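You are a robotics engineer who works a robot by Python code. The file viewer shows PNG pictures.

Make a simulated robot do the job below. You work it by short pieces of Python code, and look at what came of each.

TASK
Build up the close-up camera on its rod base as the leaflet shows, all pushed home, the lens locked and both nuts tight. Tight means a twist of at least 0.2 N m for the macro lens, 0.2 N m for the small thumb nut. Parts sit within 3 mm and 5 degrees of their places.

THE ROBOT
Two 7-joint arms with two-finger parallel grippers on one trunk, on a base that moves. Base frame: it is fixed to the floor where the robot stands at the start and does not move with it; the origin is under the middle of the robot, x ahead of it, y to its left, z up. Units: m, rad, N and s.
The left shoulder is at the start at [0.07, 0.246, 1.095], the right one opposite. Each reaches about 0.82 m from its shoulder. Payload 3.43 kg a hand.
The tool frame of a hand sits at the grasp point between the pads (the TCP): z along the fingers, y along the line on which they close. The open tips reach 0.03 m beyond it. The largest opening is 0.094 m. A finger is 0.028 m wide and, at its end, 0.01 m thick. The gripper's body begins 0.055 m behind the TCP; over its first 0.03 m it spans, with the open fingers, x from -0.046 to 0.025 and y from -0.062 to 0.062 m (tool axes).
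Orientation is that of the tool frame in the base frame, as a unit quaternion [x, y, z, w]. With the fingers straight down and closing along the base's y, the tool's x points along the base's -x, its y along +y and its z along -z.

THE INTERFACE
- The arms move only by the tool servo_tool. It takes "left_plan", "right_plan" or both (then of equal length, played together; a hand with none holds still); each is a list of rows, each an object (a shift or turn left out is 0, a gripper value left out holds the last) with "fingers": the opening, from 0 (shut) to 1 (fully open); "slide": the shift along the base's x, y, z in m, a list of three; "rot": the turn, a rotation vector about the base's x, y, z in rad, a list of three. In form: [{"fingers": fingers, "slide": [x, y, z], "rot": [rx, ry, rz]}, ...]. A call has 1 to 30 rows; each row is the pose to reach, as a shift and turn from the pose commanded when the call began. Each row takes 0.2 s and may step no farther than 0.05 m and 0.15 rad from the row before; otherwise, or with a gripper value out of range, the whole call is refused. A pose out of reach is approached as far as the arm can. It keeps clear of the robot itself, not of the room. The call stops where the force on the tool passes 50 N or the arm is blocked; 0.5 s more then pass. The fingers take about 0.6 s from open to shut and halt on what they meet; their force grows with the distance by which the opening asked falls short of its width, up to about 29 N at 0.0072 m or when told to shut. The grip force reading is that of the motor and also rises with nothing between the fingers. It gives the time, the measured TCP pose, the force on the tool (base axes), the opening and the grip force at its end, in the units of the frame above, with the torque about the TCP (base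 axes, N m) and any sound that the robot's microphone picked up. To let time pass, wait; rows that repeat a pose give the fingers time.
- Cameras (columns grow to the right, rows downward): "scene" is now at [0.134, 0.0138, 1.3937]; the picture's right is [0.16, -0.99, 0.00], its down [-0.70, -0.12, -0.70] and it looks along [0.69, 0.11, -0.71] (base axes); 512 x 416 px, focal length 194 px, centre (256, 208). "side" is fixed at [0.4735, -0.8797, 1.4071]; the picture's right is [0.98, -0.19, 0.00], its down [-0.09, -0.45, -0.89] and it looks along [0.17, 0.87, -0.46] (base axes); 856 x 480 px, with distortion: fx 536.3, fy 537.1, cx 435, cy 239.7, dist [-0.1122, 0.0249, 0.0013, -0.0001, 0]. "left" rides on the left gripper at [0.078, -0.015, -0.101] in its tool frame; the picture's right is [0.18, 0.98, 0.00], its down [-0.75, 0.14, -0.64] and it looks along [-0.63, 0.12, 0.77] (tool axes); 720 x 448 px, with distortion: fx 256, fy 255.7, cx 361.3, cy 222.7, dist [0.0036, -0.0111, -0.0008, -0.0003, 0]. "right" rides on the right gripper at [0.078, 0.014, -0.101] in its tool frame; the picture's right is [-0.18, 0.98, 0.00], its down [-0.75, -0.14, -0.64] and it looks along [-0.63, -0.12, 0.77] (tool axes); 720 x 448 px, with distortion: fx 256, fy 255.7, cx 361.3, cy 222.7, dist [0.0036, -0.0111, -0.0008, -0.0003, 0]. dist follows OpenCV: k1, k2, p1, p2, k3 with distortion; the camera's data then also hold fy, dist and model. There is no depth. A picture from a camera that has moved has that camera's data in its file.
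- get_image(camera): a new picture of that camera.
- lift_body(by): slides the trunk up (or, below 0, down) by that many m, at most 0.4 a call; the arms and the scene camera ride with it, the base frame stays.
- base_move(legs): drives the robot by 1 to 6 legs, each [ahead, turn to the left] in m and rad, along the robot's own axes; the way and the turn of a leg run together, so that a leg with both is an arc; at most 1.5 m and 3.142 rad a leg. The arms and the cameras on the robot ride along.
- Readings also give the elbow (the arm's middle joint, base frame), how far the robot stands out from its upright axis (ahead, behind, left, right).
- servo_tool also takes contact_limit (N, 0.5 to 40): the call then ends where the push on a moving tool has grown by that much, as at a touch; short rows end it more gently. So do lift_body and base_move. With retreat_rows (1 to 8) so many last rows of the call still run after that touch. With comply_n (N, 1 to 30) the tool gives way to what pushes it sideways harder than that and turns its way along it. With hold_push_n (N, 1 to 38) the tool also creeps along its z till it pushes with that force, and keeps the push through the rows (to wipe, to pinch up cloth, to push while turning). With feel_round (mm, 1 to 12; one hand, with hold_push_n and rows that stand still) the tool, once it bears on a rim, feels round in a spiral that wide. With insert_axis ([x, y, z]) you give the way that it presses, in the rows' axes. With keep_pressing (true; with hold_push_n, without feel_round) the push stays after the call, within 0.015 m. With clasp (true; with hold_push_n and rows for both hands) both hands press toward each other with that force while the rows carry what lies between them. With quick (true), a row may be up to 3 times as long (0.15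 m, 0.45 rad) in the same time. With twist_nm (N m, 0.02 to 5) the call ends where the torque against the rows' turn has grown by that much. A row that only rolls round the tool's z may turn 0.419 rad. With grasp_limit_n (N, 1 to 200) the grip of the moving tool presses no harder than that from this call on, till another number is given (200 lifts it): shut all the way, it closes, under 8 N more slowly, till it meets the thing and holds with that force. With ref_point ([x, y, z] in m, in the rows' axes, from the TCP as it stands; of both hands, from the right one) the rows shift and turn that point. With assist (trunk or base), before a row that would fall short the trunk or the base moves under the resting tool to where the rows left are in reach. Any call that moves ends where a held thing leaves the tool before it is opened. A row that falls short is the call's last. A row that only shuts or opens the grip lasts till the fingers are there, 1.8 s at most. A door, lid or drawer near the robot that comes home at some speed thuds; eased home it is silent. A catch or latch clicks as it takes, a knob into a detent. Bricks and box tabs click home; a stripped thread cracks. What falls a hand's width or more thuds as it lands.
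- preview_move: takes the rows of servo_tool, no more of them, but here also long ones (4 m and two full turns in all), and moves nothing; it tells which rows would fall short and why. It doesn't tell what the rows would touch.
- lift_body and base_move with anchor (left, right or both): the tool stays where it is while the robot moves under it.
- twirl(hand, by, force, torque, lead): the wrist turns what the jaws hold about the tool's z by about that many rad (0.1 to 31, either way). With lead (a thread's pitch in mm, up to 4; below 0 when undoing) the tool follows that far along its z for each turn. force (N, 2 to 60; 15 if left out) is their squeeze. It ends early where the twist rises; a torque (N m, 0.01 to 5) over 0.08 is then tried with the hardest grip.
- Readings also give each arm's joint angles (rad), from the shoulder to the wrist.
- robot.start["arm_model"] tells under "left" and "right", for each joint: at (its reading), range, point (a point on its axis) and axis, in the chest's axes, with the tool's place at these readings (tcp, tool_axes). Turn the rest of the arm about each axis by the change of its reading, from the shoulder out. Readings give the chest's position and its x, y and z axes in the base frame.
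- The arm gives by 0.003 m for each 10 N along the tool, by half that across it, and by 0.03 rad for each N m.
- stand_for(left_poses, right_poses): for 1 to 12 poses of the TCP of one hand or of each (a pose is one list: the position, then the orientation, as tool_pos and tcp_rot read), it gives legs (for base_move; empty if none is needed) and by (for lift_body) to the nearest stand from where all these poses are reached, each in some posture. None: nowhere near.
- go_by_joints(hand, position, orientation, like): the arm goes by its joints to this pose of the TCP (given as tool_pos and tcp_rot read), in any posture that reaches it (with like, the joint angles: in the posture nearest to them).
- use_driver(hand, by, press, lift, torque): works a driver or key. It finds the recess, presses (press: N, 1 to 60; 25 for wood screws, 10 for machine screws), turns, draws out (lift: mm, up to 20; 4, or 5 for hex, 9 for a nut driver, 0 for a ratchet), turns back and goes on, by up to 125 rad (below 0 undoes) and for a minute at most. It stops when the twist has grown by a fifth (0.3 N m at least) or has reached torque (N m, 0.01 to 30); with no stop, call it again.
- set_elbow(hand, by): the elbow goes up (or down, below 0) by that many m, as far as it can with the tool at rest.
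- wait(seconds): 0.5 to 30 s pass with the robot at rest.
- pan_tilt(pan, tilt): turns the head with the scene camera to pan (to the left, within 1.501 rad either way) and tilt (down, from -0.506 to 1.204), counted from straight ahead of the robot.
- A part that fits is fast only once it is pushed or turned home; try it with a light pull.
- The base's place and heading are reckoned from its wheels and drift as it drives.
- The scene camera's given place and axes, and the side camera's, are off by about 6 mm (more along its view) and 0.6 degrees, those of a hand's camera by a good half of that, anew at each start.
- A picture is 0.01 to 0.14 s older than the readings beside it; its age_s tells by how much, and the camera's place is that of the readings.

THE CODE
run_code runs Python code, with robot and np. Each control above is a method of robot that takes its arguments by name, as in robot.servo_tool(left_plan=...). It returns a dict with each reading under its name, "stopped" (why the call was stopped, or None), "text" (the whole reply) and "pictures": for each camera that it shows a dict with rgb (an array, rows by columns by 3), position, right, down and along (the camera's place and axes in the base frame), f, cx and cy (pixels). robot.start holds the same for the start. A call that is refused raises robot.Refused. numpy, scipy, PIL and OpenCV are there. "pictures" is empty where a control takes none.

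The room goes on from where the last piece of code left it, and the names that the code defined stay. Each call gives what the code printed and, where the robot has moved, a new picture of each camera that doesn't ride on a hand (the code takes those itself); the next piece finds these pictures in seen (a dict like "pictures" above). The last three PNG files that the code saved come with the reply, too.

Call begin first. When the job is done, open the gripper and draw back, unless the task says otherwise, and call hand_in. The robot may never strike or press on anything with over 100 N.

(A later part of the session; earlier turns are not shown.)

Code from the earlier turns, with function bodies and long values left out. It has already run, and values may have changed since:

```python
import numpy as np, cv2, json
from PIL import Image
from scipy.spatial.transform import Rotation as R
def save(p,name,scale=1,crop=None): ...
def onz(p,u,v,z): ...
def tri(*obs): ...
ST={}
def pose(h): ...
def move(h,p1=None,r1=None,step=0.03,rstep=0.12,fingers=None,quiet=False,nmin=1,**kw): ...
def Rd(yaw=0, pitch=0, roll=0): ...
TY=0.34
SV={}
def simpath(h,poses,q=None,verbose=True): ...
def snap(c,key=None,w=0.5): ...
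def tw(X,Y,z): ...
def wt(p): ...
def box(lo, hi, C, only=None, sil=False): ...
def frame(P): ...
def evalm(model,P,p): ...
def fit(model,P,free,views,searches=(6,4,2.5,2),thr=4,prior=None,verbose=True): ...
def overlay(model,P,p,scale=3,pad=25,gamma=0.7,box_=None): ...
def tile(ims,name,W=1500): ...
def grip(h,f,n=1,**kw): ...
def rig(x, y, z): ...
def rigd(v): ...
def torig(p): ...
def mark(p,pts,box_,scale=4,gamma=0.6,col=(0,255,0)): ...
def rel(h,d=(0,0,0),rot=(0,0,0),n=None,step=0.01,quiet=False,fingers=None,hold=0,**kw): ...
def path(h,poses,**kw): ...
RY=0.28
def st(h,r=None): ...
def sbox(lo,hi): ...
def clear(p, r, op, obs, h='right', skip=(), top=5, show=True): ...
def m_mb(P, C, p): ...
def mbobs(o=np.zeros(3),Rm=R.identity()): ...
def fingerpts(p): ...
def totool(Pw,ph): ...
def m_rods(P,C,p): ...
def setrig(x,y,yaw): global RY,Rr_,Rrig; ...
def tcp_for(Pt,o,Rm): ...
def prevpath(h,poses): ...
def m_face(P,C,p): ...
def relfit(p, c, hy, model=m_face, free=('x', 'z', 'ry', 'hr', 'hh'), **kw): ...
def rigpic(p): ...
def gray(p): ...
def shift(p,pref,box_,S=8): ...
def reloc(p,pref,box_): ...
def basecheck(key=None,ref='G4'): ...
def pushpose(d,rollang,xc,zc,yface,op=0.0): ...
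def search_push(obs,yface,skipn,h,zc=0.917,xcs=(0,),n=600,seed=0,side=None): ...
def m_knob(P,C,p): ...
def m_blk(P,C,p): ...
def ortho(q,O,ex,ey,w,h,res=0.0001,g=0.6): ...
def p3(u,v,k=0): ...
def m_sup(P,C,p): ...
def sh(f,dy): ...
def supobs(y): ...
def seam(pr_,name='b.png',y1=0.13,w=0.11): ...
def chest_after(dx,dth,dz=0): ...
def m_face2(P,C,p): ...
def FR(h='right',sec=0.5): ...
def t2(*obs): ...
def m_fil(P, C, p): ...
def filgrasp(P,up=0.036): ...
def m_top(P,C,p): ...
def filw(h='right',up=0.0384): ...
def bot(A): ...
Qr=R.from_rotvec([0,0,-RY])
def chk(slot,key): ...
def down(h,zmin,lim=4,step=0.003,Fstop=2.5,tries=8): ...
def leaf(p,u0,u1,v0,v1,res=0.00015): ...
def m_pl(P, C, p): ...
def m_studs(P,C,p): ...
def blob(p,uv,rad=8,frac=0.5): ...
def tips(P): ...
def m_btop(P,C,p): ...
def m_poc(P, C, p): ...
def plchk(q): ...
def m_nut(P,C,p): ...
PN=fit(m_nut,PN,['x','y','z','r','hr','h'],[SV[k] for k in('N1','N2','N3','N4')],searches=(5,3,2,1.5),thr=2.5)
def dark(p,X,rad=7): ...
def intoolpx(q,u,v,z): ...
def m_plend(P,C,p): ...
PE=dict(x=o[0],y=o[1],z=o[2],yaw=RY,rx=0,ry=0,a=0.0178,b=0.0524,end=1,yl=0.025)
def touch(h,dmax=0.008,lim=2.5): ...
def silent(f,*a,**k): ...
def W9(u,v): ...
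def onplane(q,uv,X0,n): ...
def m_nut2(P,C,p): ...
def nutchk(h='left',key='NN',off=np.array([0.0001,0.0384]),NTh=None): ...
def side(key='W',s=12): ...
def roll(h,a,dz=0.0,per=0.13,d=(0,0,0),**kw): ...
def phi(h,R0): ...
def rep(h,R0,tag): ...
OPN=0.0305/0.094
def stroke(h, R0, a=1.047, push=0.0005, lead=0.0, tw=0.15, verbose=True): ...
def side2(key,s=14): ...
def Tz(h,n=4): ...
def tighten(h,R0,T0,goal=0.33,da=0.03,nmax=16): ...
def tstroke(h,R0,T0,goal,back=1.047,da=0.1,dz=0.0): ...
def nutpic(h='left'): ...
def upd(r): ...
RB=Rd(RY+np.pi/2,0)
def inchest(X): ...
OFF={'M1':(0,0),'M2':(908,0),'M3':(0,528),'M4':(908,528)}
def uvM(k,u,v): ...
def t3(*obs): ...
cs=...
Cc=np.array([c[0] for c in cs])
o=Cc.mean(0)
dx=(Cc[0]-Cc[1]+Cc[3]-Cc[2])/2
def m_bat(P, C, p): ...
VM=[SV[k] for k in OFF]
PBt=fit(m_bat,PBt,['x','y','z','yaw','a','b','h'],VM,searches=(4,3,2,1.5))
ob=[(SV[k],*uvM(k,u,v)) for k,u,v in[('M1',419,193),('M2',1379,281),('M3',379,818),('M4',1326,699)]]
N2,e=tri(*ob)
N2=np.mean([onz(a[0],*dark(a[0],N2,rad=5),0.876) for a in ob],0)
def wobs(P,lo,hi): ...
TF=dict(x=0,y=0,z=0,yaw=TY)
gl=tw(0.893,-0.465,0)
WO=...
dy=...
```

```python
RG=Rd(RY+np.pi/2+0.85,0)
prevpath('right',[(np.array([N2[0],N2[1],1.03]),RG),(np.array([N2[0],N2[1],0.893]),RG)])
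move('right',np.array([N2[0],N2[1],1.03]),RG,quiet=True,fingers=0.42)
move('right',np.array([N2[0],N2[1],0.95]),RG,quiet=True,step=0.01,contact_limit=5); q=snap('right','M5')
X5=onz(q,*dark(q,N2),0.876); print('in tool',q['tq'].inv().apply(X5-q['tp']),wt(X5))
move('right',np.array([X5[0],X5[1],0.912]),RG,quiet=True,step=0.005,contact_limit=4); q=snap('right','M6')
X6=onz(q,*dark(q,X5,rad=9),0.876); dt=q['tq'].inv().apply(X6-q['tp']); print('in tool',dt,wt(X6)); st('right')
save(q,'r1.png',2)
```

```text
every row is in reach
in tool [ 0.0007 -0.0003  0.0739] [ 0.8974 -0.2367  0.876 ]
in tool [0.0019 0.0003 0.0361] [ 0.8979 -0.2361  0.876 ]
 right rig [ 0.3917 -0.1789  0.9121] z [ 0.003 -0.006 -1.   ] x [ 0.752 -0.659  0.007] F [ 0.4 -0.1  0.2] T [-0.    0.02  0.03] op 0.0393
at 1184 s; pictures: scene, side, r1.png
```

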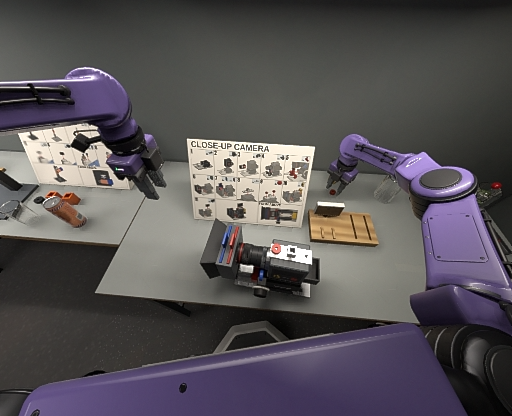

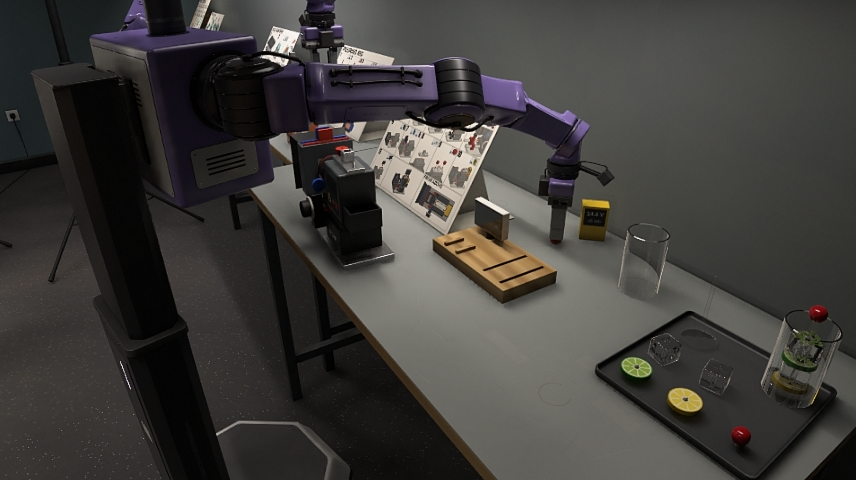

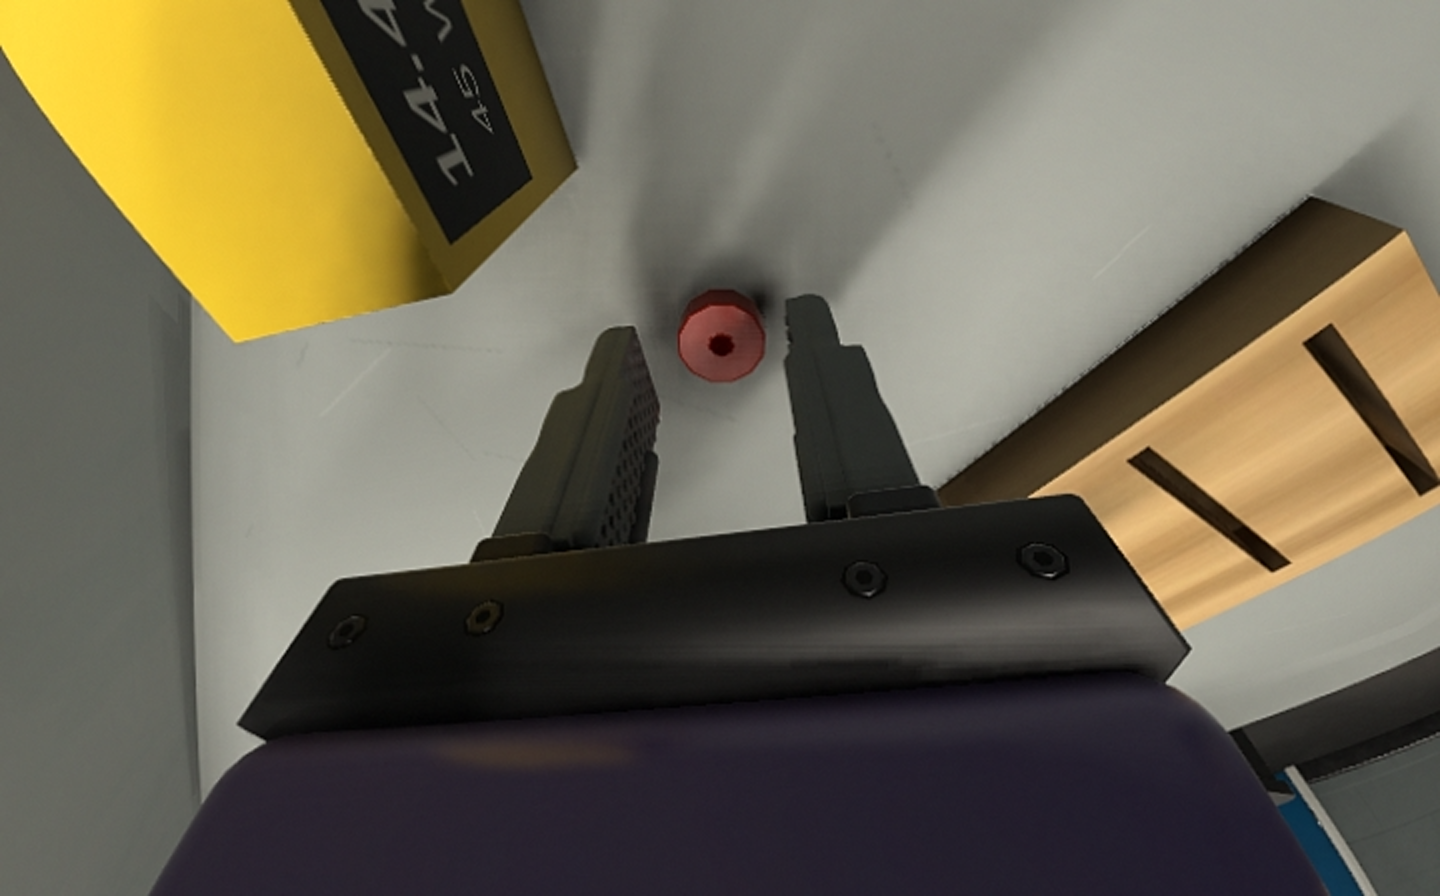

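```python
d=RG.apply([0.0017,0.0003,0]); d[2]=0.8935-pose('right')[0][2]
rel('right',d,step=0.002,contact_limit=4,quiet=True); st('right')
q=snap('right','M7'); X7=onz(q,*dark(q,X6,rad=10),0.876); dt=q['tq'].inv().apply(X7-q['tp']); print('in tool',dt)
if abs(dt[0])>0.0008 or abs(dt[1])>0.001: rel('right',RG.apply([dt[0],dt[1],0]),n=2,quiet=True)
grip('right',0.32); grip('right',0.0); st('right'); zg=pose('right')[0][2]
rel('right',[0,0,0.05],step=0.005,quiet=True); st('right')
q=snap('right','M8')
o=q['tp']+q['tq'].apply([0,0,zg-0.876]); P0=dict(PN); P0.update(x=o[0],y=o[1],z=o[2],r=0.0128,h=0.010,hr=0.003)
NTr=intoolpx(q,*dark(q,o,rad=10),zg-0.876); print('hole in tool',NTr)
o=q['tp']+q['tq'].apply(NTr); P0.update(x=o[0],y=o[1],z=o[2])
tile([mark(SV['M7'],[],(300,110,420,230),scale=7),overlay(m_nut,P0,q,scale=7,box_=(300,110,420,230))],'o.png',1950)
```

```text
right rig [ 0.393  -0.1813  0.8929] z [ 0.003 -0.006 -1.   ] x [ 0.752 -0.659  0.007] F [0.4 0.4 0.5] T [-0.05  0.02  0.02] op 0.0393
in tool [-0.0008  0.001   0.0167]
 right rig [ 0.3915 -0.1816  0.8924] z [ 0.002 -0.008 -1.   ] x [ 0.752 -0.659  0.007] F [ 0.2  0.5 -0.2] T [-0.01  0.02 -0.01] op 0.0249
 right rig [ 0.3923 -0.182   0.9431] z [ 0.002 -0.008 -1.   ] x [ 0.752 -0.659  0.007] F [ 0.1 -0.5 -0.3] T [-0.01  0.    0.03] op 0.0249
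hole in tool [-0.0008  0.0001  0.0164]
at 1192 s; pictures: scene, side, o.png
```

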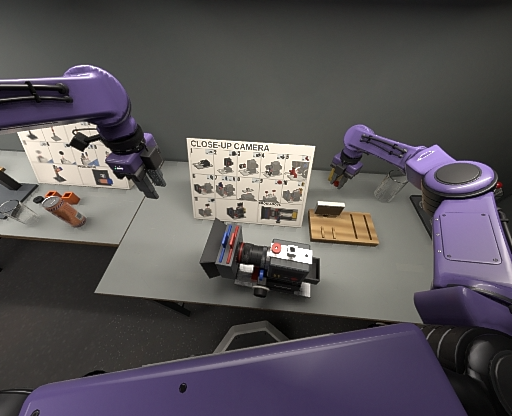

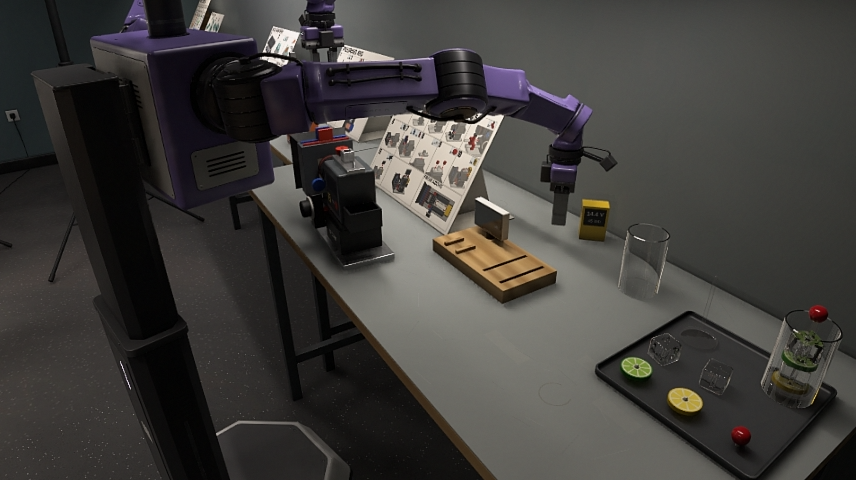

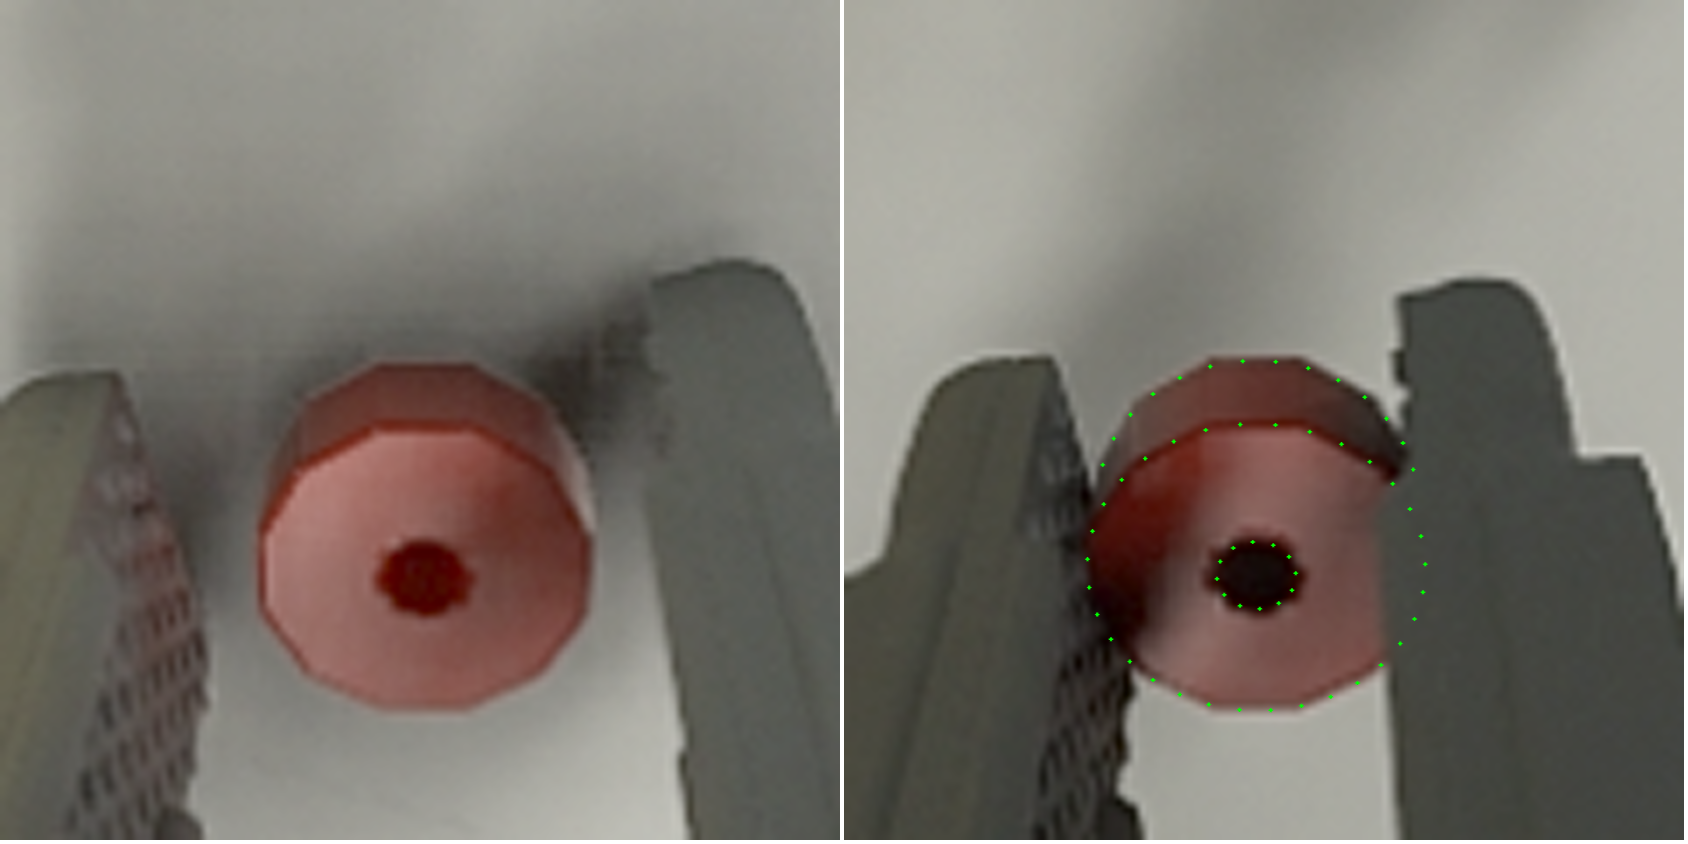

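```python
p0,r0=pose('right')
move('right',np.array([p0[0],p0[1],1.06]),RG,quiet=True,step=0.02)
move('right',tw(0.77,-0.27,1.14),RB,quiet=True,step=0.02)
r=upd(robot.base_move(legs=[[-0.085,0.0]])); print(r['stopped'],ST['robot x, y, heading']); st('right'); st('left')
RBp=lambda a:RB*R.from_rotvec([0,0,a])
S2=rig(0,-0.036,1.088)
prevpath('right',[(rig(0.02,-0.10,1.15),RB),(rig(0,-0.036,1.14),RB),(S2,RB),(S2,RBp(0.55)),(S2,RBp(-0.55))])
simpath('right',[(rig(0.02,-0.10,1.15),RB),(rig(0,-0.036,1.14),RB),(S2,RB),(S2,RBp(0.55)),(S2,RBp(-0.55))])
```

```text
None [0.0972, 0.0384, 0.582]
 right rig [ 0.1882 -0.247   1.1395] z [ 0.001 -0.002 -1.   ] x [-0.004 -1.     0.002] F [ 0.7  0.4 -0.8] T [-0.02  0.02  0.  ] op 0.0249
 left rig [-0.0127  0.3305  1.1709] z [-0.003  0.    -1.   ] x [0.001 1.    0.   ] F [-0.7 -0.9 -0.6] T [ 0.02 -0.01 -0.03] op 0.0305
every row is in reach
[0.544 0.052 1.15 ] q [ 2.39  1.16  1.06  2.24 -0.56 -1.93  0.36] m 0.28 e 0.000 leaf 0.228 zmin 1.120 elb [ 0.52 -0.28  1.33]
[0.508 0.108 1.14 ] q [ 2.21  0.96  1.22  2.21 -0.6  -1.83  0.49] m 0.28 e 0.000 leaf 0.236 zmin 1.110 elb [ 0.55 -0.23  1.34]
[0.508 0.108 1.088] q [ 2.07  0.97  1.21  2.25 -0.79 -1.74  0.49] m 0.26 e 0.000 leaf 0.211 zmin 1.058 elb [ 0.56 -0.22  1.31]
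[0.508 0.108 1.088] q [ 2.13  0.96  1.15  2.25 -0.78 -1.7   1.01] m 0.26 e 0.000 leaf 0.214 zmin 1.058 elb [ 0.55 -0.22  1.32]
[0.508 0.108 1.088] q [ 1.96  0.99  1.32  2.25 -0.79 -1.81 -0.02] m 0.26 e 0.000 leaf 0.212 zmin 1.058 elb [ 0.56 -0.22  1.3 ]
at 1198 s; pictures: scene, side
```

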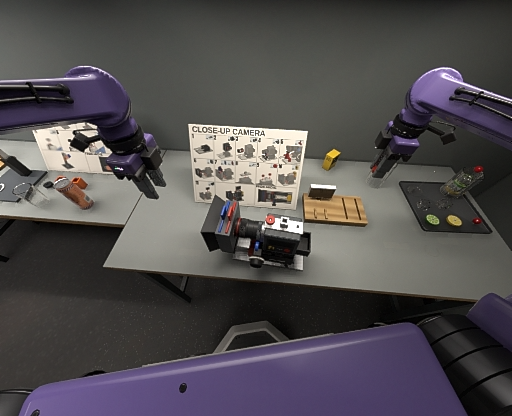

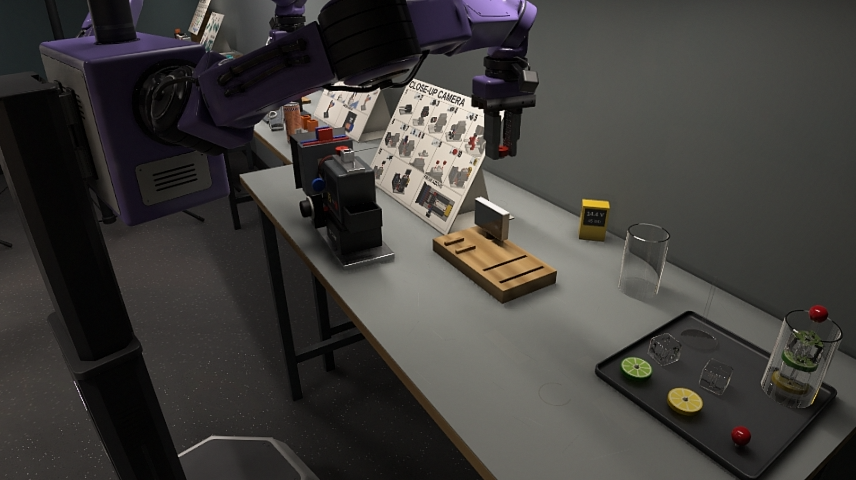

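```python
path('right',[(rig(0.03,-0.11,1.15),RB),(rig(0,-0.036,1.15),RB)])
q1=snap('right','M9')
move('right',rig(0,-0.02,1.122),RB,step=0.006,quiet=True,contact_limit=4); q2=snap('right','M10'); st('right')
PE2=dict(PE); PE2.update(end=-1,yl=0.025)
ims=[]
for q in(q1,q2):
    A=fit(m_plend,PE2,['x','y','yaw'],[q],searches=(5,3,2,1.5)); print(torig(frame(A)[0]))
    ims.append(mark(q,[frame(A)[0]+rigd([0,-0.0383,0.0116])]+list(evalm(m_plend,A,q)[0]),(290,60,440,220),scale=6))
tile(ims,'o.png',1950)
```

```text
t=1202.2 stop=None
  right p=[0.5084, 0.108, 1.1521] q=[0.8, -0.6, 0.001, -0.001] F=[-0.7, 0.5, 0.2] T=[0.01, -0.01, -0.03] op=0.0249 g=28.7 j=[2.627, 0.794, 0.819, 2.201, -0.497, -1.55, 0.232]
  >> right joints allow a turn about the tool's z of: [3.142, -4.189]
   elbow [0.5009, -0.2197, 1.4138] rig [ 0.0007 -0.0363  1.1521]
 right rig [-0.0012 -0.0199  1.1191] z [-0.004 -0.001 -1.   ] x [-0.001 -1.     0.001] F [-0.6 -0.  -0.6] T [ 0.   -0.02  0.02] op 0.0249
n [30] mad 0.06 x=0.4963(0.4) y=0.1444(0.1) yaw=0.2482(8.9)
[-0.001   0.002   1.0539]
n [30] mad 0.03 x=0.4965(0.3) y=0.1455(0.1) yaw=0.2497(7.8)
[-0.0005  0.0029  1.0539]
at 1205 s; pictures: scene, side, o.png
```

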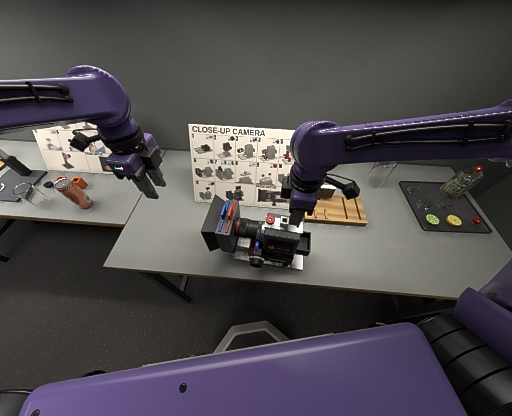

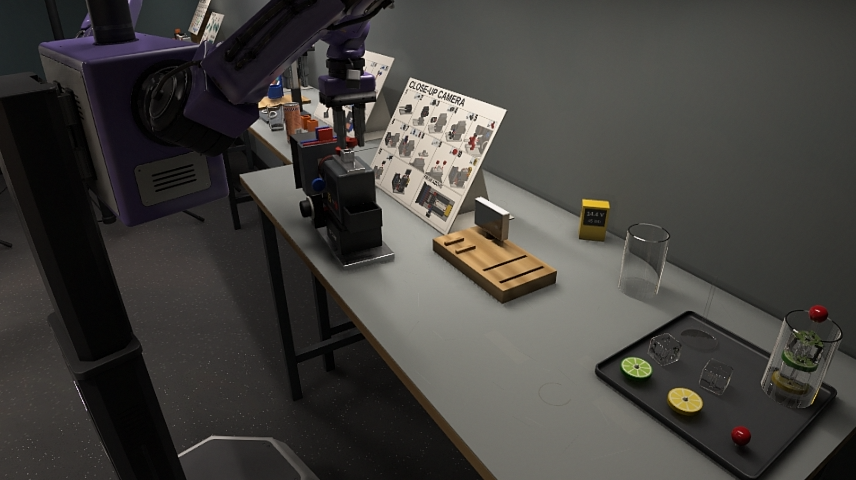

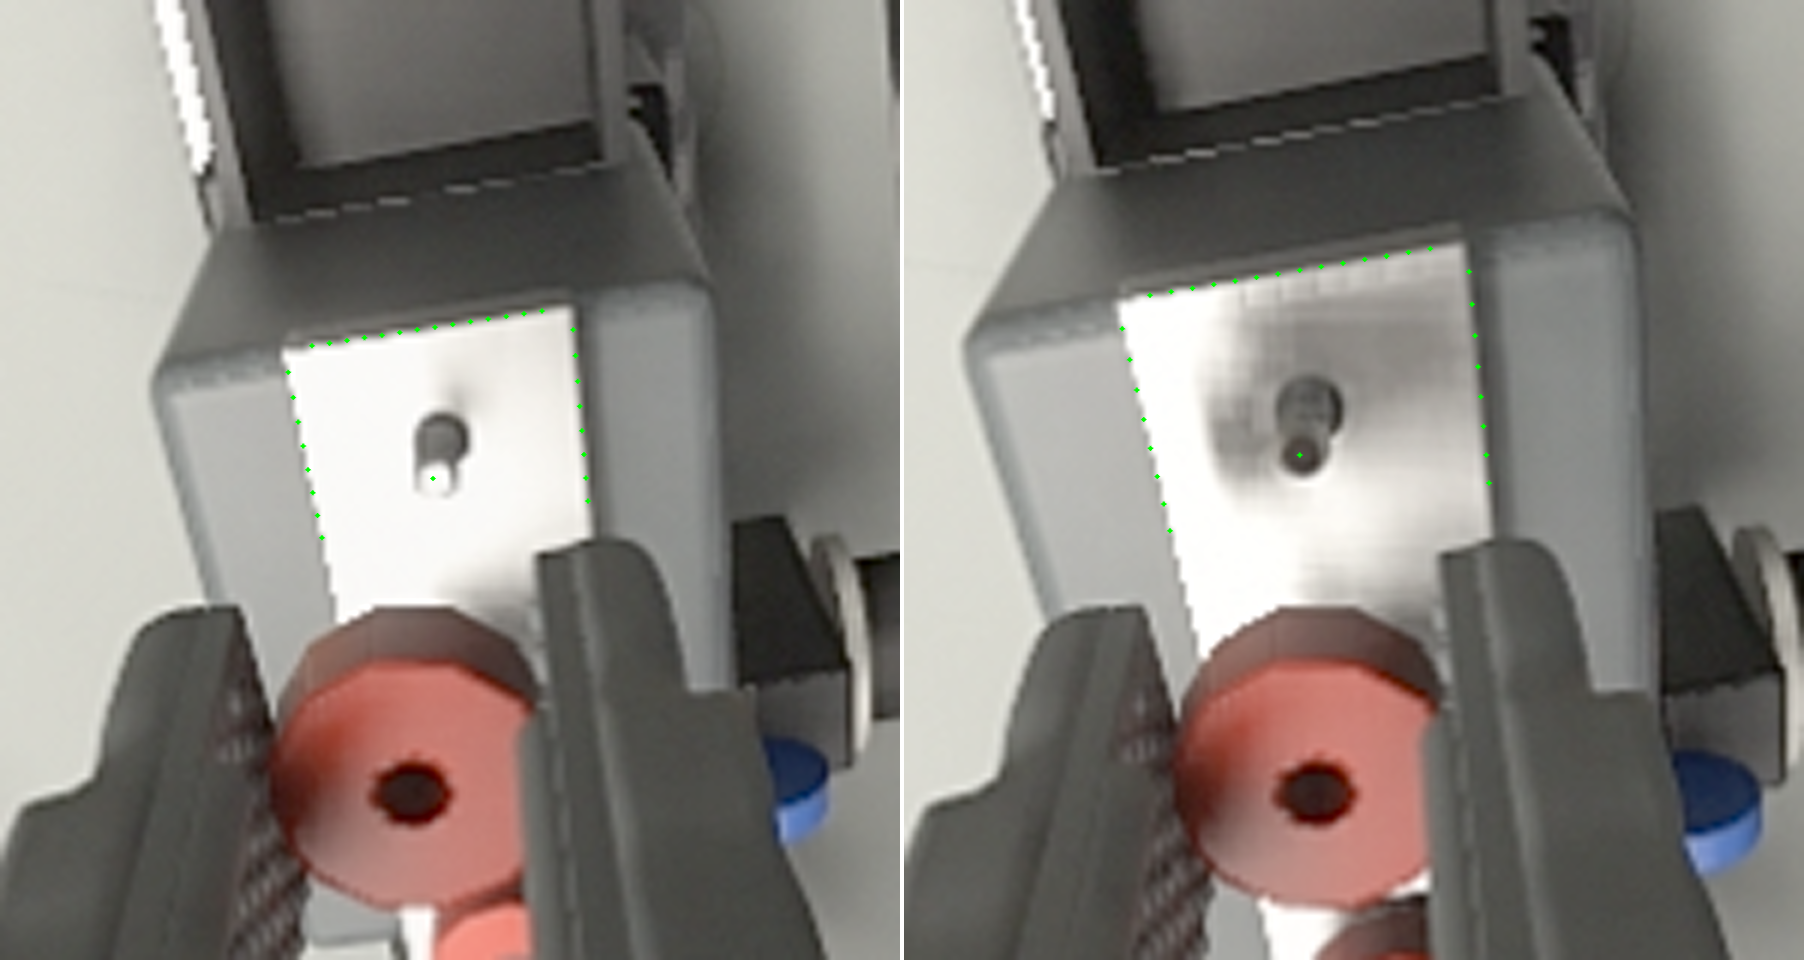

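```python
PE2['yaw']=0.249
A=fit(m_plend,PE2,['x','y'],[q2],searches=(3,2,1.5)); t=onz(q2,290+(1302-904)/6-0.42,60+455/6-0.42,1.0655); OFF2=torig(t)-torig(frame(A)[0]); print(torig(t),OFF2)
PE2=A
def nutchk2(key='NN2'):
    q=snap('right',key); P=dict(PE2); P['yl']=0.043
    A=fit(m_plend,P,['x','y'],[q],searches=(3,2,1.5),verbose=False)
    o=q['tp']+q['tq'].apply(NTr); Xh=onz(q,*dark(q,o,rad=10),o[2]); Xb=Xh+q['tq'].apply([0,0,0.015])
    e=torig(Xb)-torig(frame(A)[0])-OFF2
    print('nut bottom - stud tip',e,'tilt',Qr.apply(q['tq'].apply([0,0,1])).round(4)); return e,q,A
e,q,A=nutchk2()
rel('right',rigd([-e[0],-e[1],0]),step=0.004,quiet=True)
rel('right',[0,0,-e[2]+0.004],step=0.003,quiet=True,contact_limit=3); st('right')
e,q,A=nutchk2()
if np.linalg.norm(e[:2])>0.0005:
    rel('right',rigd([-e[0]*0.8,-e[1]*0.8,0]),n=2,quiet=True); e,q,A=nutchk2()
tile([overlay(m_plend,A,q,scale=7,box_=(290,90,440,230))],'o.png',1950)
```

```text
n [30] mad 0.03 x=0.4966(0.1) y=0.1455(0.1)
[-0.0007 -0.0353  1.0655] [-0.0003 -0.0382  0.0116]
nut bottom - stud tip [0.0014 0.0162 0.0223] tilt [-0.0037  0.0003 -1.    ]
 right rig [-0.0029 -0.0352  1.1017] z [-0.004 -0.001 -1.   ] x [ 0.    -1.     0.001] F [ 0.4  0.2 -0.4] T [0.01 0.03 0.03] op 0.0249
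nut bottom - stud tip [-0.0006  0.0004  0.0049] tilt [-0.0046  0.001  -1.    ]
nut bottom - stud tip [-0.0003 -0.0003  0.0047] tilt [-0.0059  0.0001 -1.    ]
at 1211 s; pictures: scene, side, o.png
```

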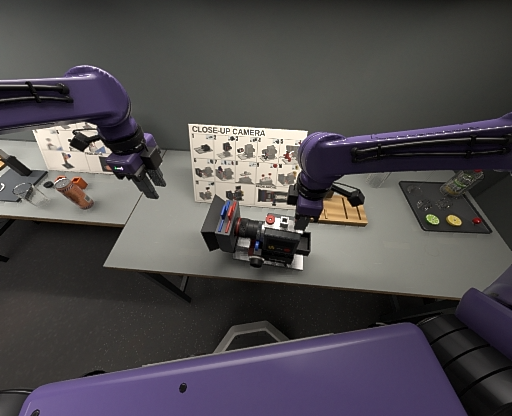

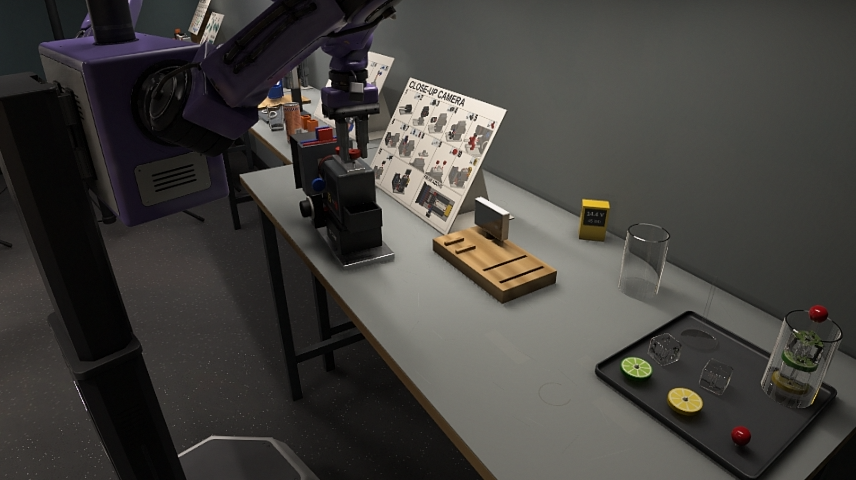

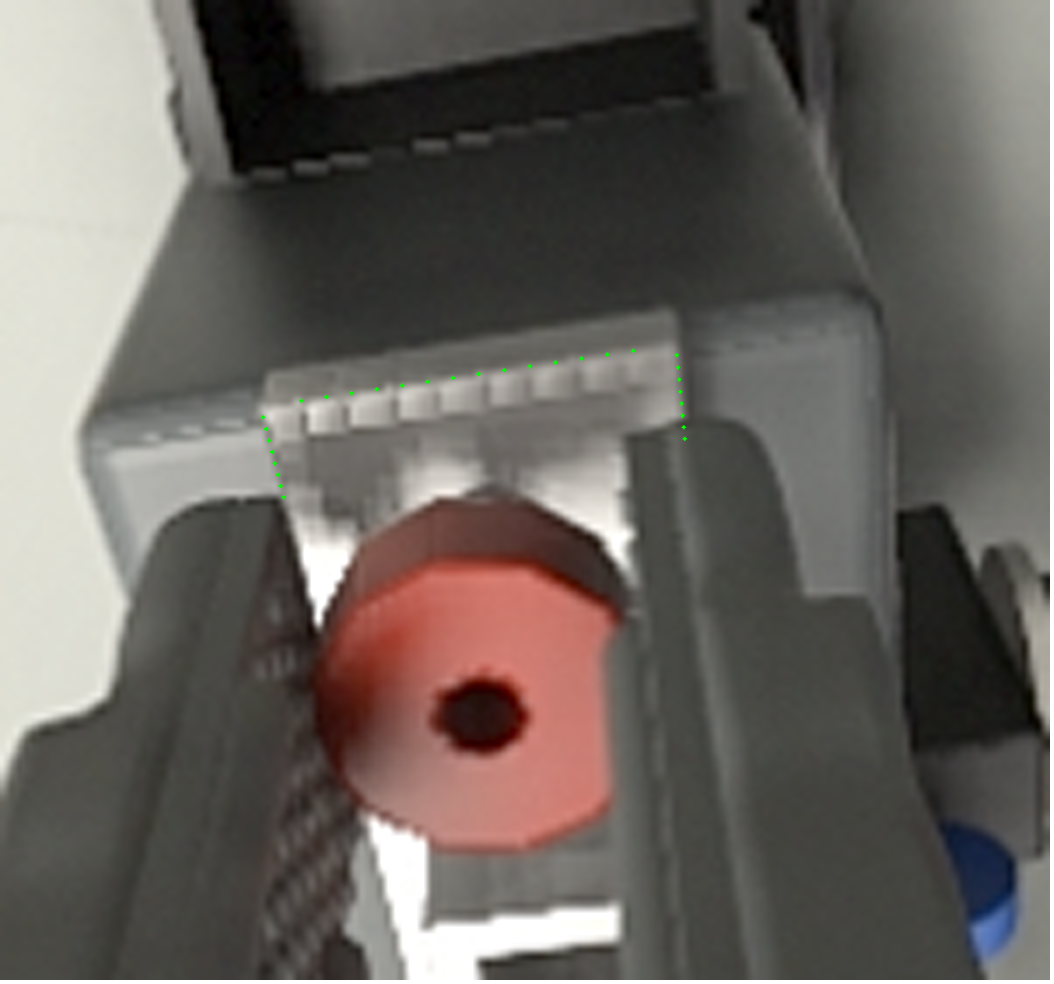

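```python
rel('right',rigd([0.0002,0.0001,0]),rot=rigd([0,-0.004,0]),n=1,quiet=True)
pf,F=touch('right',0.015)
e,q,A=nutchk2()
tile([overlay(m_plend,A,q,scale=7,box_=(290,90,440,230))],'o.png',1950)
```

```text
t=1217.0 stop=stopped in row 25 (right hand): the force on the tool changed by as much as was asked; the commanded pose now lies on the row's line, as far along as the tool got
  right p=[0.5072, 0.107, 1.0893] q=[0.798, -0.603, -0.001, 0.001] F=[-0.8, -0.8, -1.6] T=[-0.01, 0.0, -0.02] op=0.0249 g=29.5 j=[2.501, 0.789, 0.77, 2.255, -0.702, -1.395, 0.244]
  >> right joints allow a turn about the tool's z of: [3.665, -4.189] | stopped in row 25 (right hand): the force on the tool changed by as much as was asked; the commanded pose now lies on the row's line, as far along as the tool got
   rig [-0.0008 -0.037   1.0893] Frig [-1.  -0.5 -1.6]
  touch [-0.0008 -0.037   1.0893] [-1.6 -0.7 -1. ] [ 0.02  0.   -0.01] True
nut bottom - stud tip [-0.0011 -0.0025 -0.0076] tilt [-0.0055  0.0022 -1.    ]
at 1218 s; pictures: scene, side, o.png
```

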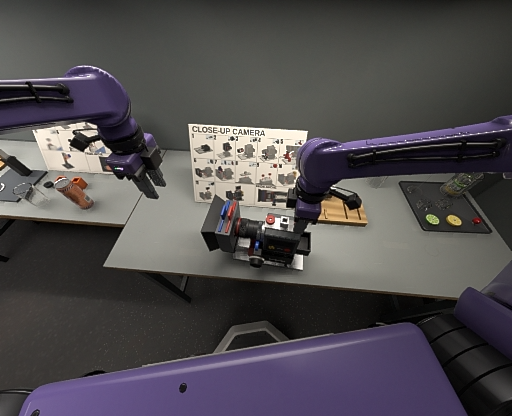

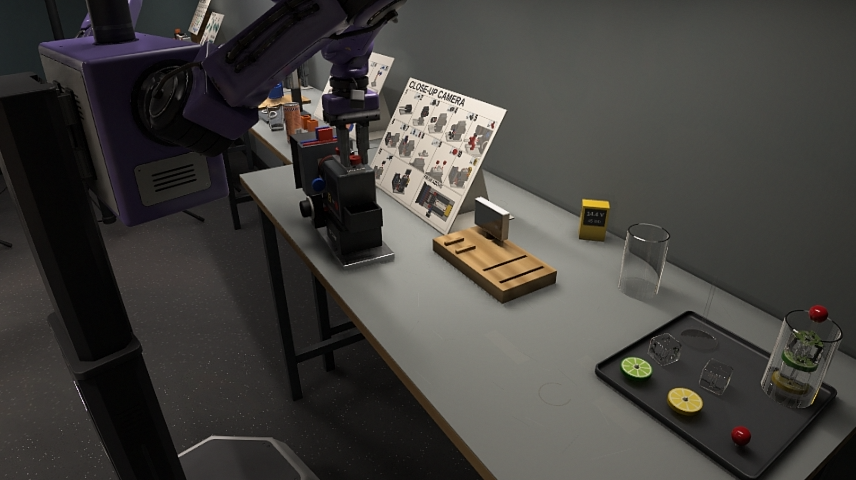

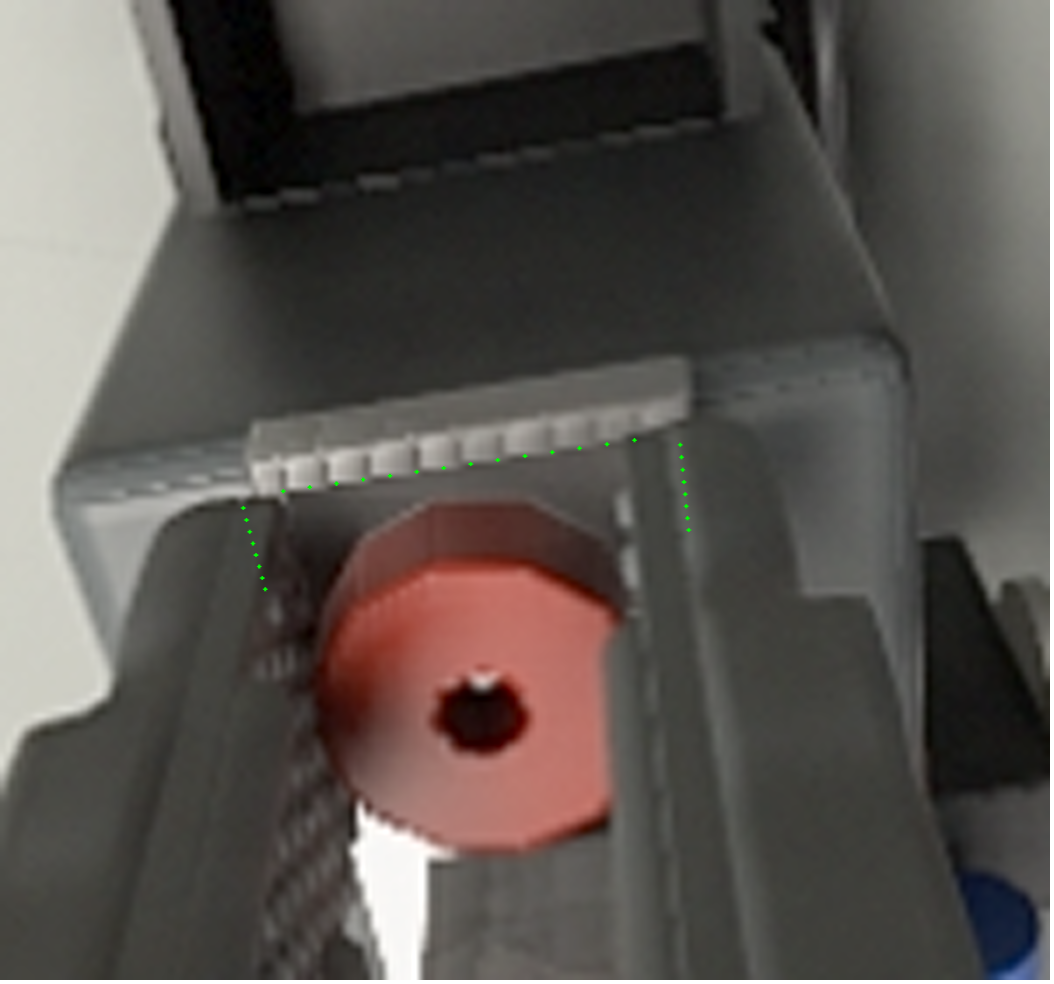

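```python
pf,F=touch('right',0.003,lim=3)
grip('right',OPN); rel('right',rigd([-0.0002,0.0006,0]),n=1,quiet=True)
T0r=Tz('right')[1]; print(T0r)
grip('right',0.0); rep('right',RB,'shut')
r=roll('right',0.52-phi('right',RB),dz=-0.0005,contact_limit=7); print(r['stopped']); rep('right',RB,'turn')
for i in range(8):
    s=stroke('right',RB,push=0.0004,lead=0.00012,tw=0.14)
    if s: break
q=snap('right','NN2'); tile([mark(q,[],(290,90,440,230),scale=7)],'o.png',1950)
```

```text
t=1219.5 stop=stopped in row 5 (right hand): the force on the tool changed by as much as was asked; the commanded pose now lies on the row's line, as far along as the tool got
  right p=[0.5071, 0.107, 1.0893] q=[0.798, -0.603, -0.001, 0.001] F=[0.7, 0.4, -0.1] T=[0.0, 0.01, -0.01] op=0.0249 g=29.4 j=[2.503, 0.789, 0.768, 2.257, -0.702, -1.393, 0.244]
  >> right joints allow a turn about the tool's z of: [3.665, -4.189] | stopped in row 5 (right hand): the force on the tool changed by as much as was asked; the commanded pose now lies on the row's line, as far along as the tool got
   rig [-0.0009 -0.0369  1.0893] Frig [ 0.8  0.2 -0.1]
  touch [-0.0009 -0.0369  1.0893] [-0.9 -0.1  0.7] [0.   0.   0.02] True
[0.0055 0.001  0.0125]
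shut   phi 0.00 [-0.0008 -0.0369  1.089 ] F [-1.2  0.3 -0.2] Tz 0.00 op 0.0249 
None
turn   phi 0.52 [-0.0011 -0.0368  1.0889] F [-2.2 -0.7 -1.4] Tz 0.03 op 0.0249 
shut phi -0.53 F [0.  0.  1.3] | end phi 0.52 [-0.0016 -0.0359  1.0884] F [-0.1  0.7  0.7] Tz 0.04 op 0.0243 
shut phi -0.53 F [ 0.  -0.7  0.4] | end phi 0.52 [-0.0008 -0.0358  1.0882] F [-0.1  0.   0.7] Tz 0.01 op 0.0232 
shut phi -0.53 F [-0.   0.2  0.7] | end phi 0.52 [-0.0009 -0.0359  1.0888] F [-0.1 -0.1  3.4] Tz 0.01 op 0.0249 
shut phi -0.53 F [-1.2 -0.3  0.5] | end phi 0.52 [-0.0013 -0.0359  1.0882] F [-0.2 -0.9  0.4] Tz 0.03 op 0.0246 
shut phi -0.53 F [-0.6 -0.8 -0.8] | end phi 0.51 [-0.001  -0.036   1.0877] F [-0.1 -0.4  0.1] Tz 0.01 op 0.0233 
shut phi -0.53 F [-1.2 -1.1 -0.5] | end phi 0.52 [-0.0013 -0.0354  1.0875] F [-0.3  0.1  0. ] Tz -0.03 op 0.0249 
shut phi -0.53 F [-0.4  1.1  0.3] | end phi 0.52 [-0.0009 -0.0349  1.0877] F [-0.  -0.1 -0.7] Tz 0.02 op 0.0247 
shut phi -0.53 F [-0.6  3.2  0.1] | end phi 0.52 [-0.001  -0.0363  1.0893] F [1.  2.6 2.5] Tz -0.01 op 0.0232
at 1285 s; pictures: scene, side, o.png
```

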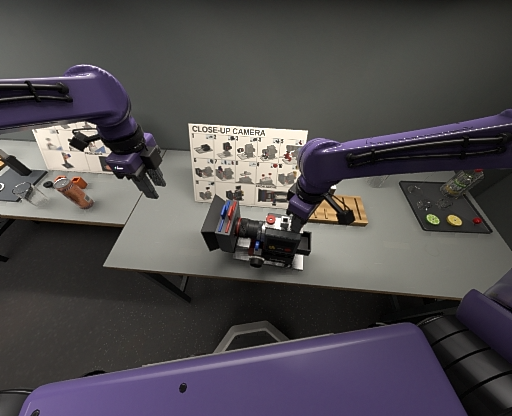

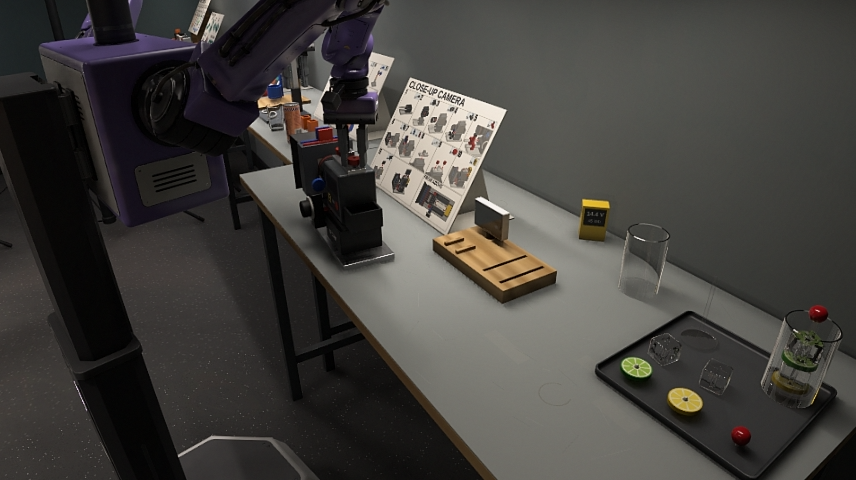

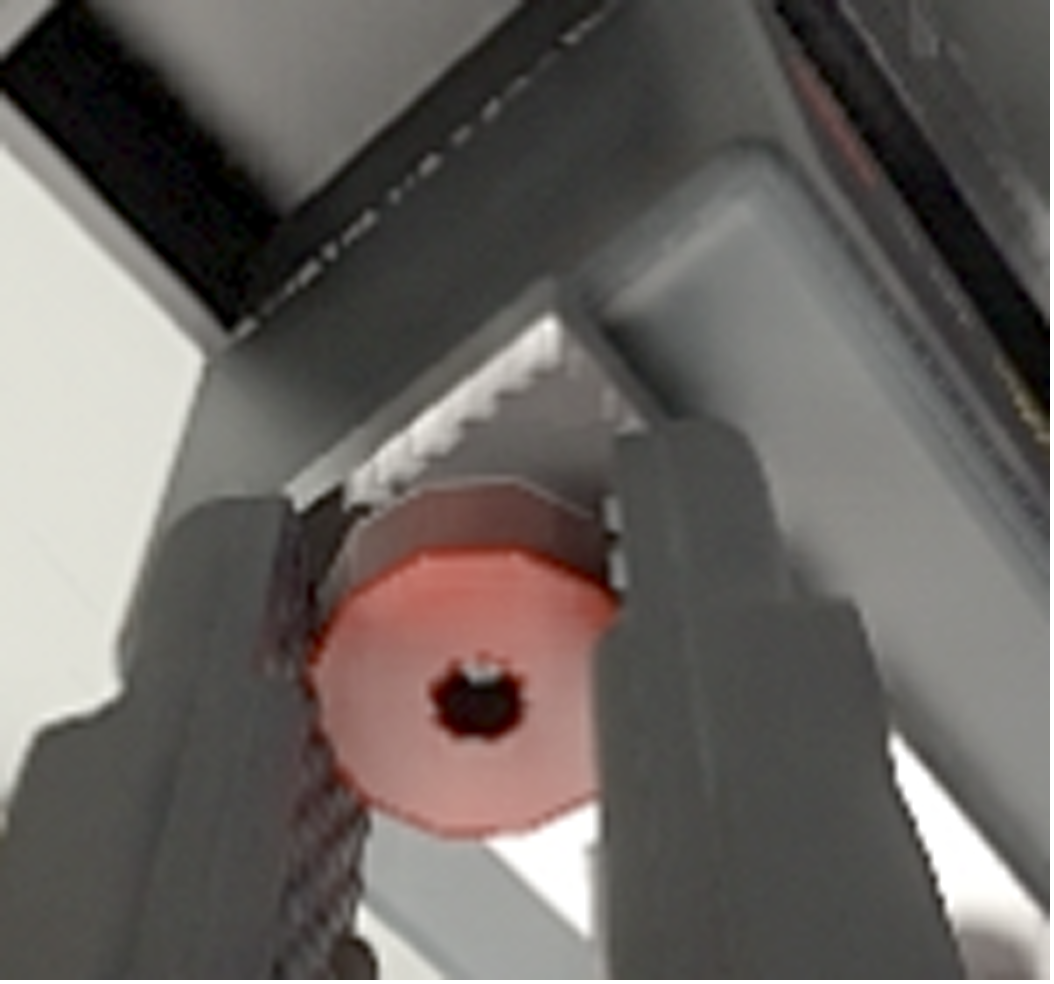

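```python
for i in range(12):
    s=stroke('right',RB,push=0.0003,lead=0.00012,tw=0.14)
    if s: break
q=snap('right','NN2'); tile([mark(q,[],(290,90,440,230),scale=7)],'o.png',1950)
```

```text
shut phi -0.53 F [-0.9 -1.1  1.1] | end phi 0.52 [-0.0012 -0.0366  1.0865] F [-0.1 -0.1  0.6] Tz -0.02 op 0.0250 
shut phi -0.53 F [-0.2  0.6  0.9] | end phi 0.52 [-0.0013 -0.0366  1.0862] F [-0.5  0.   0.4] Tz 0.01 op 0.0245 
shut phi -0.53 F [-0.   1.  -0.1] | end phi 0.52 [-0.0013 -0.0349  1.0879] F [ 0.7 -0.2  2.9] Tz 0.04 op 0.0231 
shut phi -0.53 F [ 0.7 -0.1  0.7] | end phi 0.51 [-0.0012 -0.0346  1.086 ] F [-0.1 -0.4 -0.6] Tz -0.04 op 0.0245 
shut phi -0.53 F [-0.2 -0.5  0.3] | end phi 0.52 [-0.0013 -0.0346  1.0857] F [ 0.1 -0.9  0.2] Tz 0.02 op 0.0245 
shut phi -0.53 F [0.6 0.  0.1] | end phi 0.52 [-0.0013 -0.0348  1.0856] F [-1.  -0.2  0.7] Tz 0.03 op 0.0232 
shut phi -0.53 F [1.5 1.  0.9] | end phi 0.52 [-0.0002 -0.0368  1.0879] F [-0.1  0.  -0.1] Tz -0.05 op 0.0249 
shut phi -0.53 F [-0.8  0.3  0. ] | end phi 0.52 [-0.0001 -0.0369  1.0874] F [ 0.3 -0.6  1.2] Tz 0.01 op 0.0245 
shut phi -0.53 F [-0.3  0.2  0.5] | end phi 0.51 [ 0.     -0.0367  1.0874] F [ 0.1 -0.3 -0.1] Tz -0.03 op 0.0233 
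shut phi -0.53 F [-0.  -0.1  0.8] | end phi 0.52 [-0.0013 -0.0348  1.0869] F [-0.4 -0.5  0.1] Tz 0.03 op 0.0249 
shut phi -0.53 F [-0.6 -1.3  0.5] | end phi 0.51 [-0.0003 -0.0348  1.0873] F [2.1 0.5 0.8] Tz 0.01 op 0.0241 
shut phi -0.53 F [-1.3  1.1  1.2] | end phi 0.52 [-0.001  -0.0348  1.0851] F [ 0.5  0.1 -0.2] Tz 0.01 op 0.0233
at 1372 s; pictures: scene, side, o.png
```

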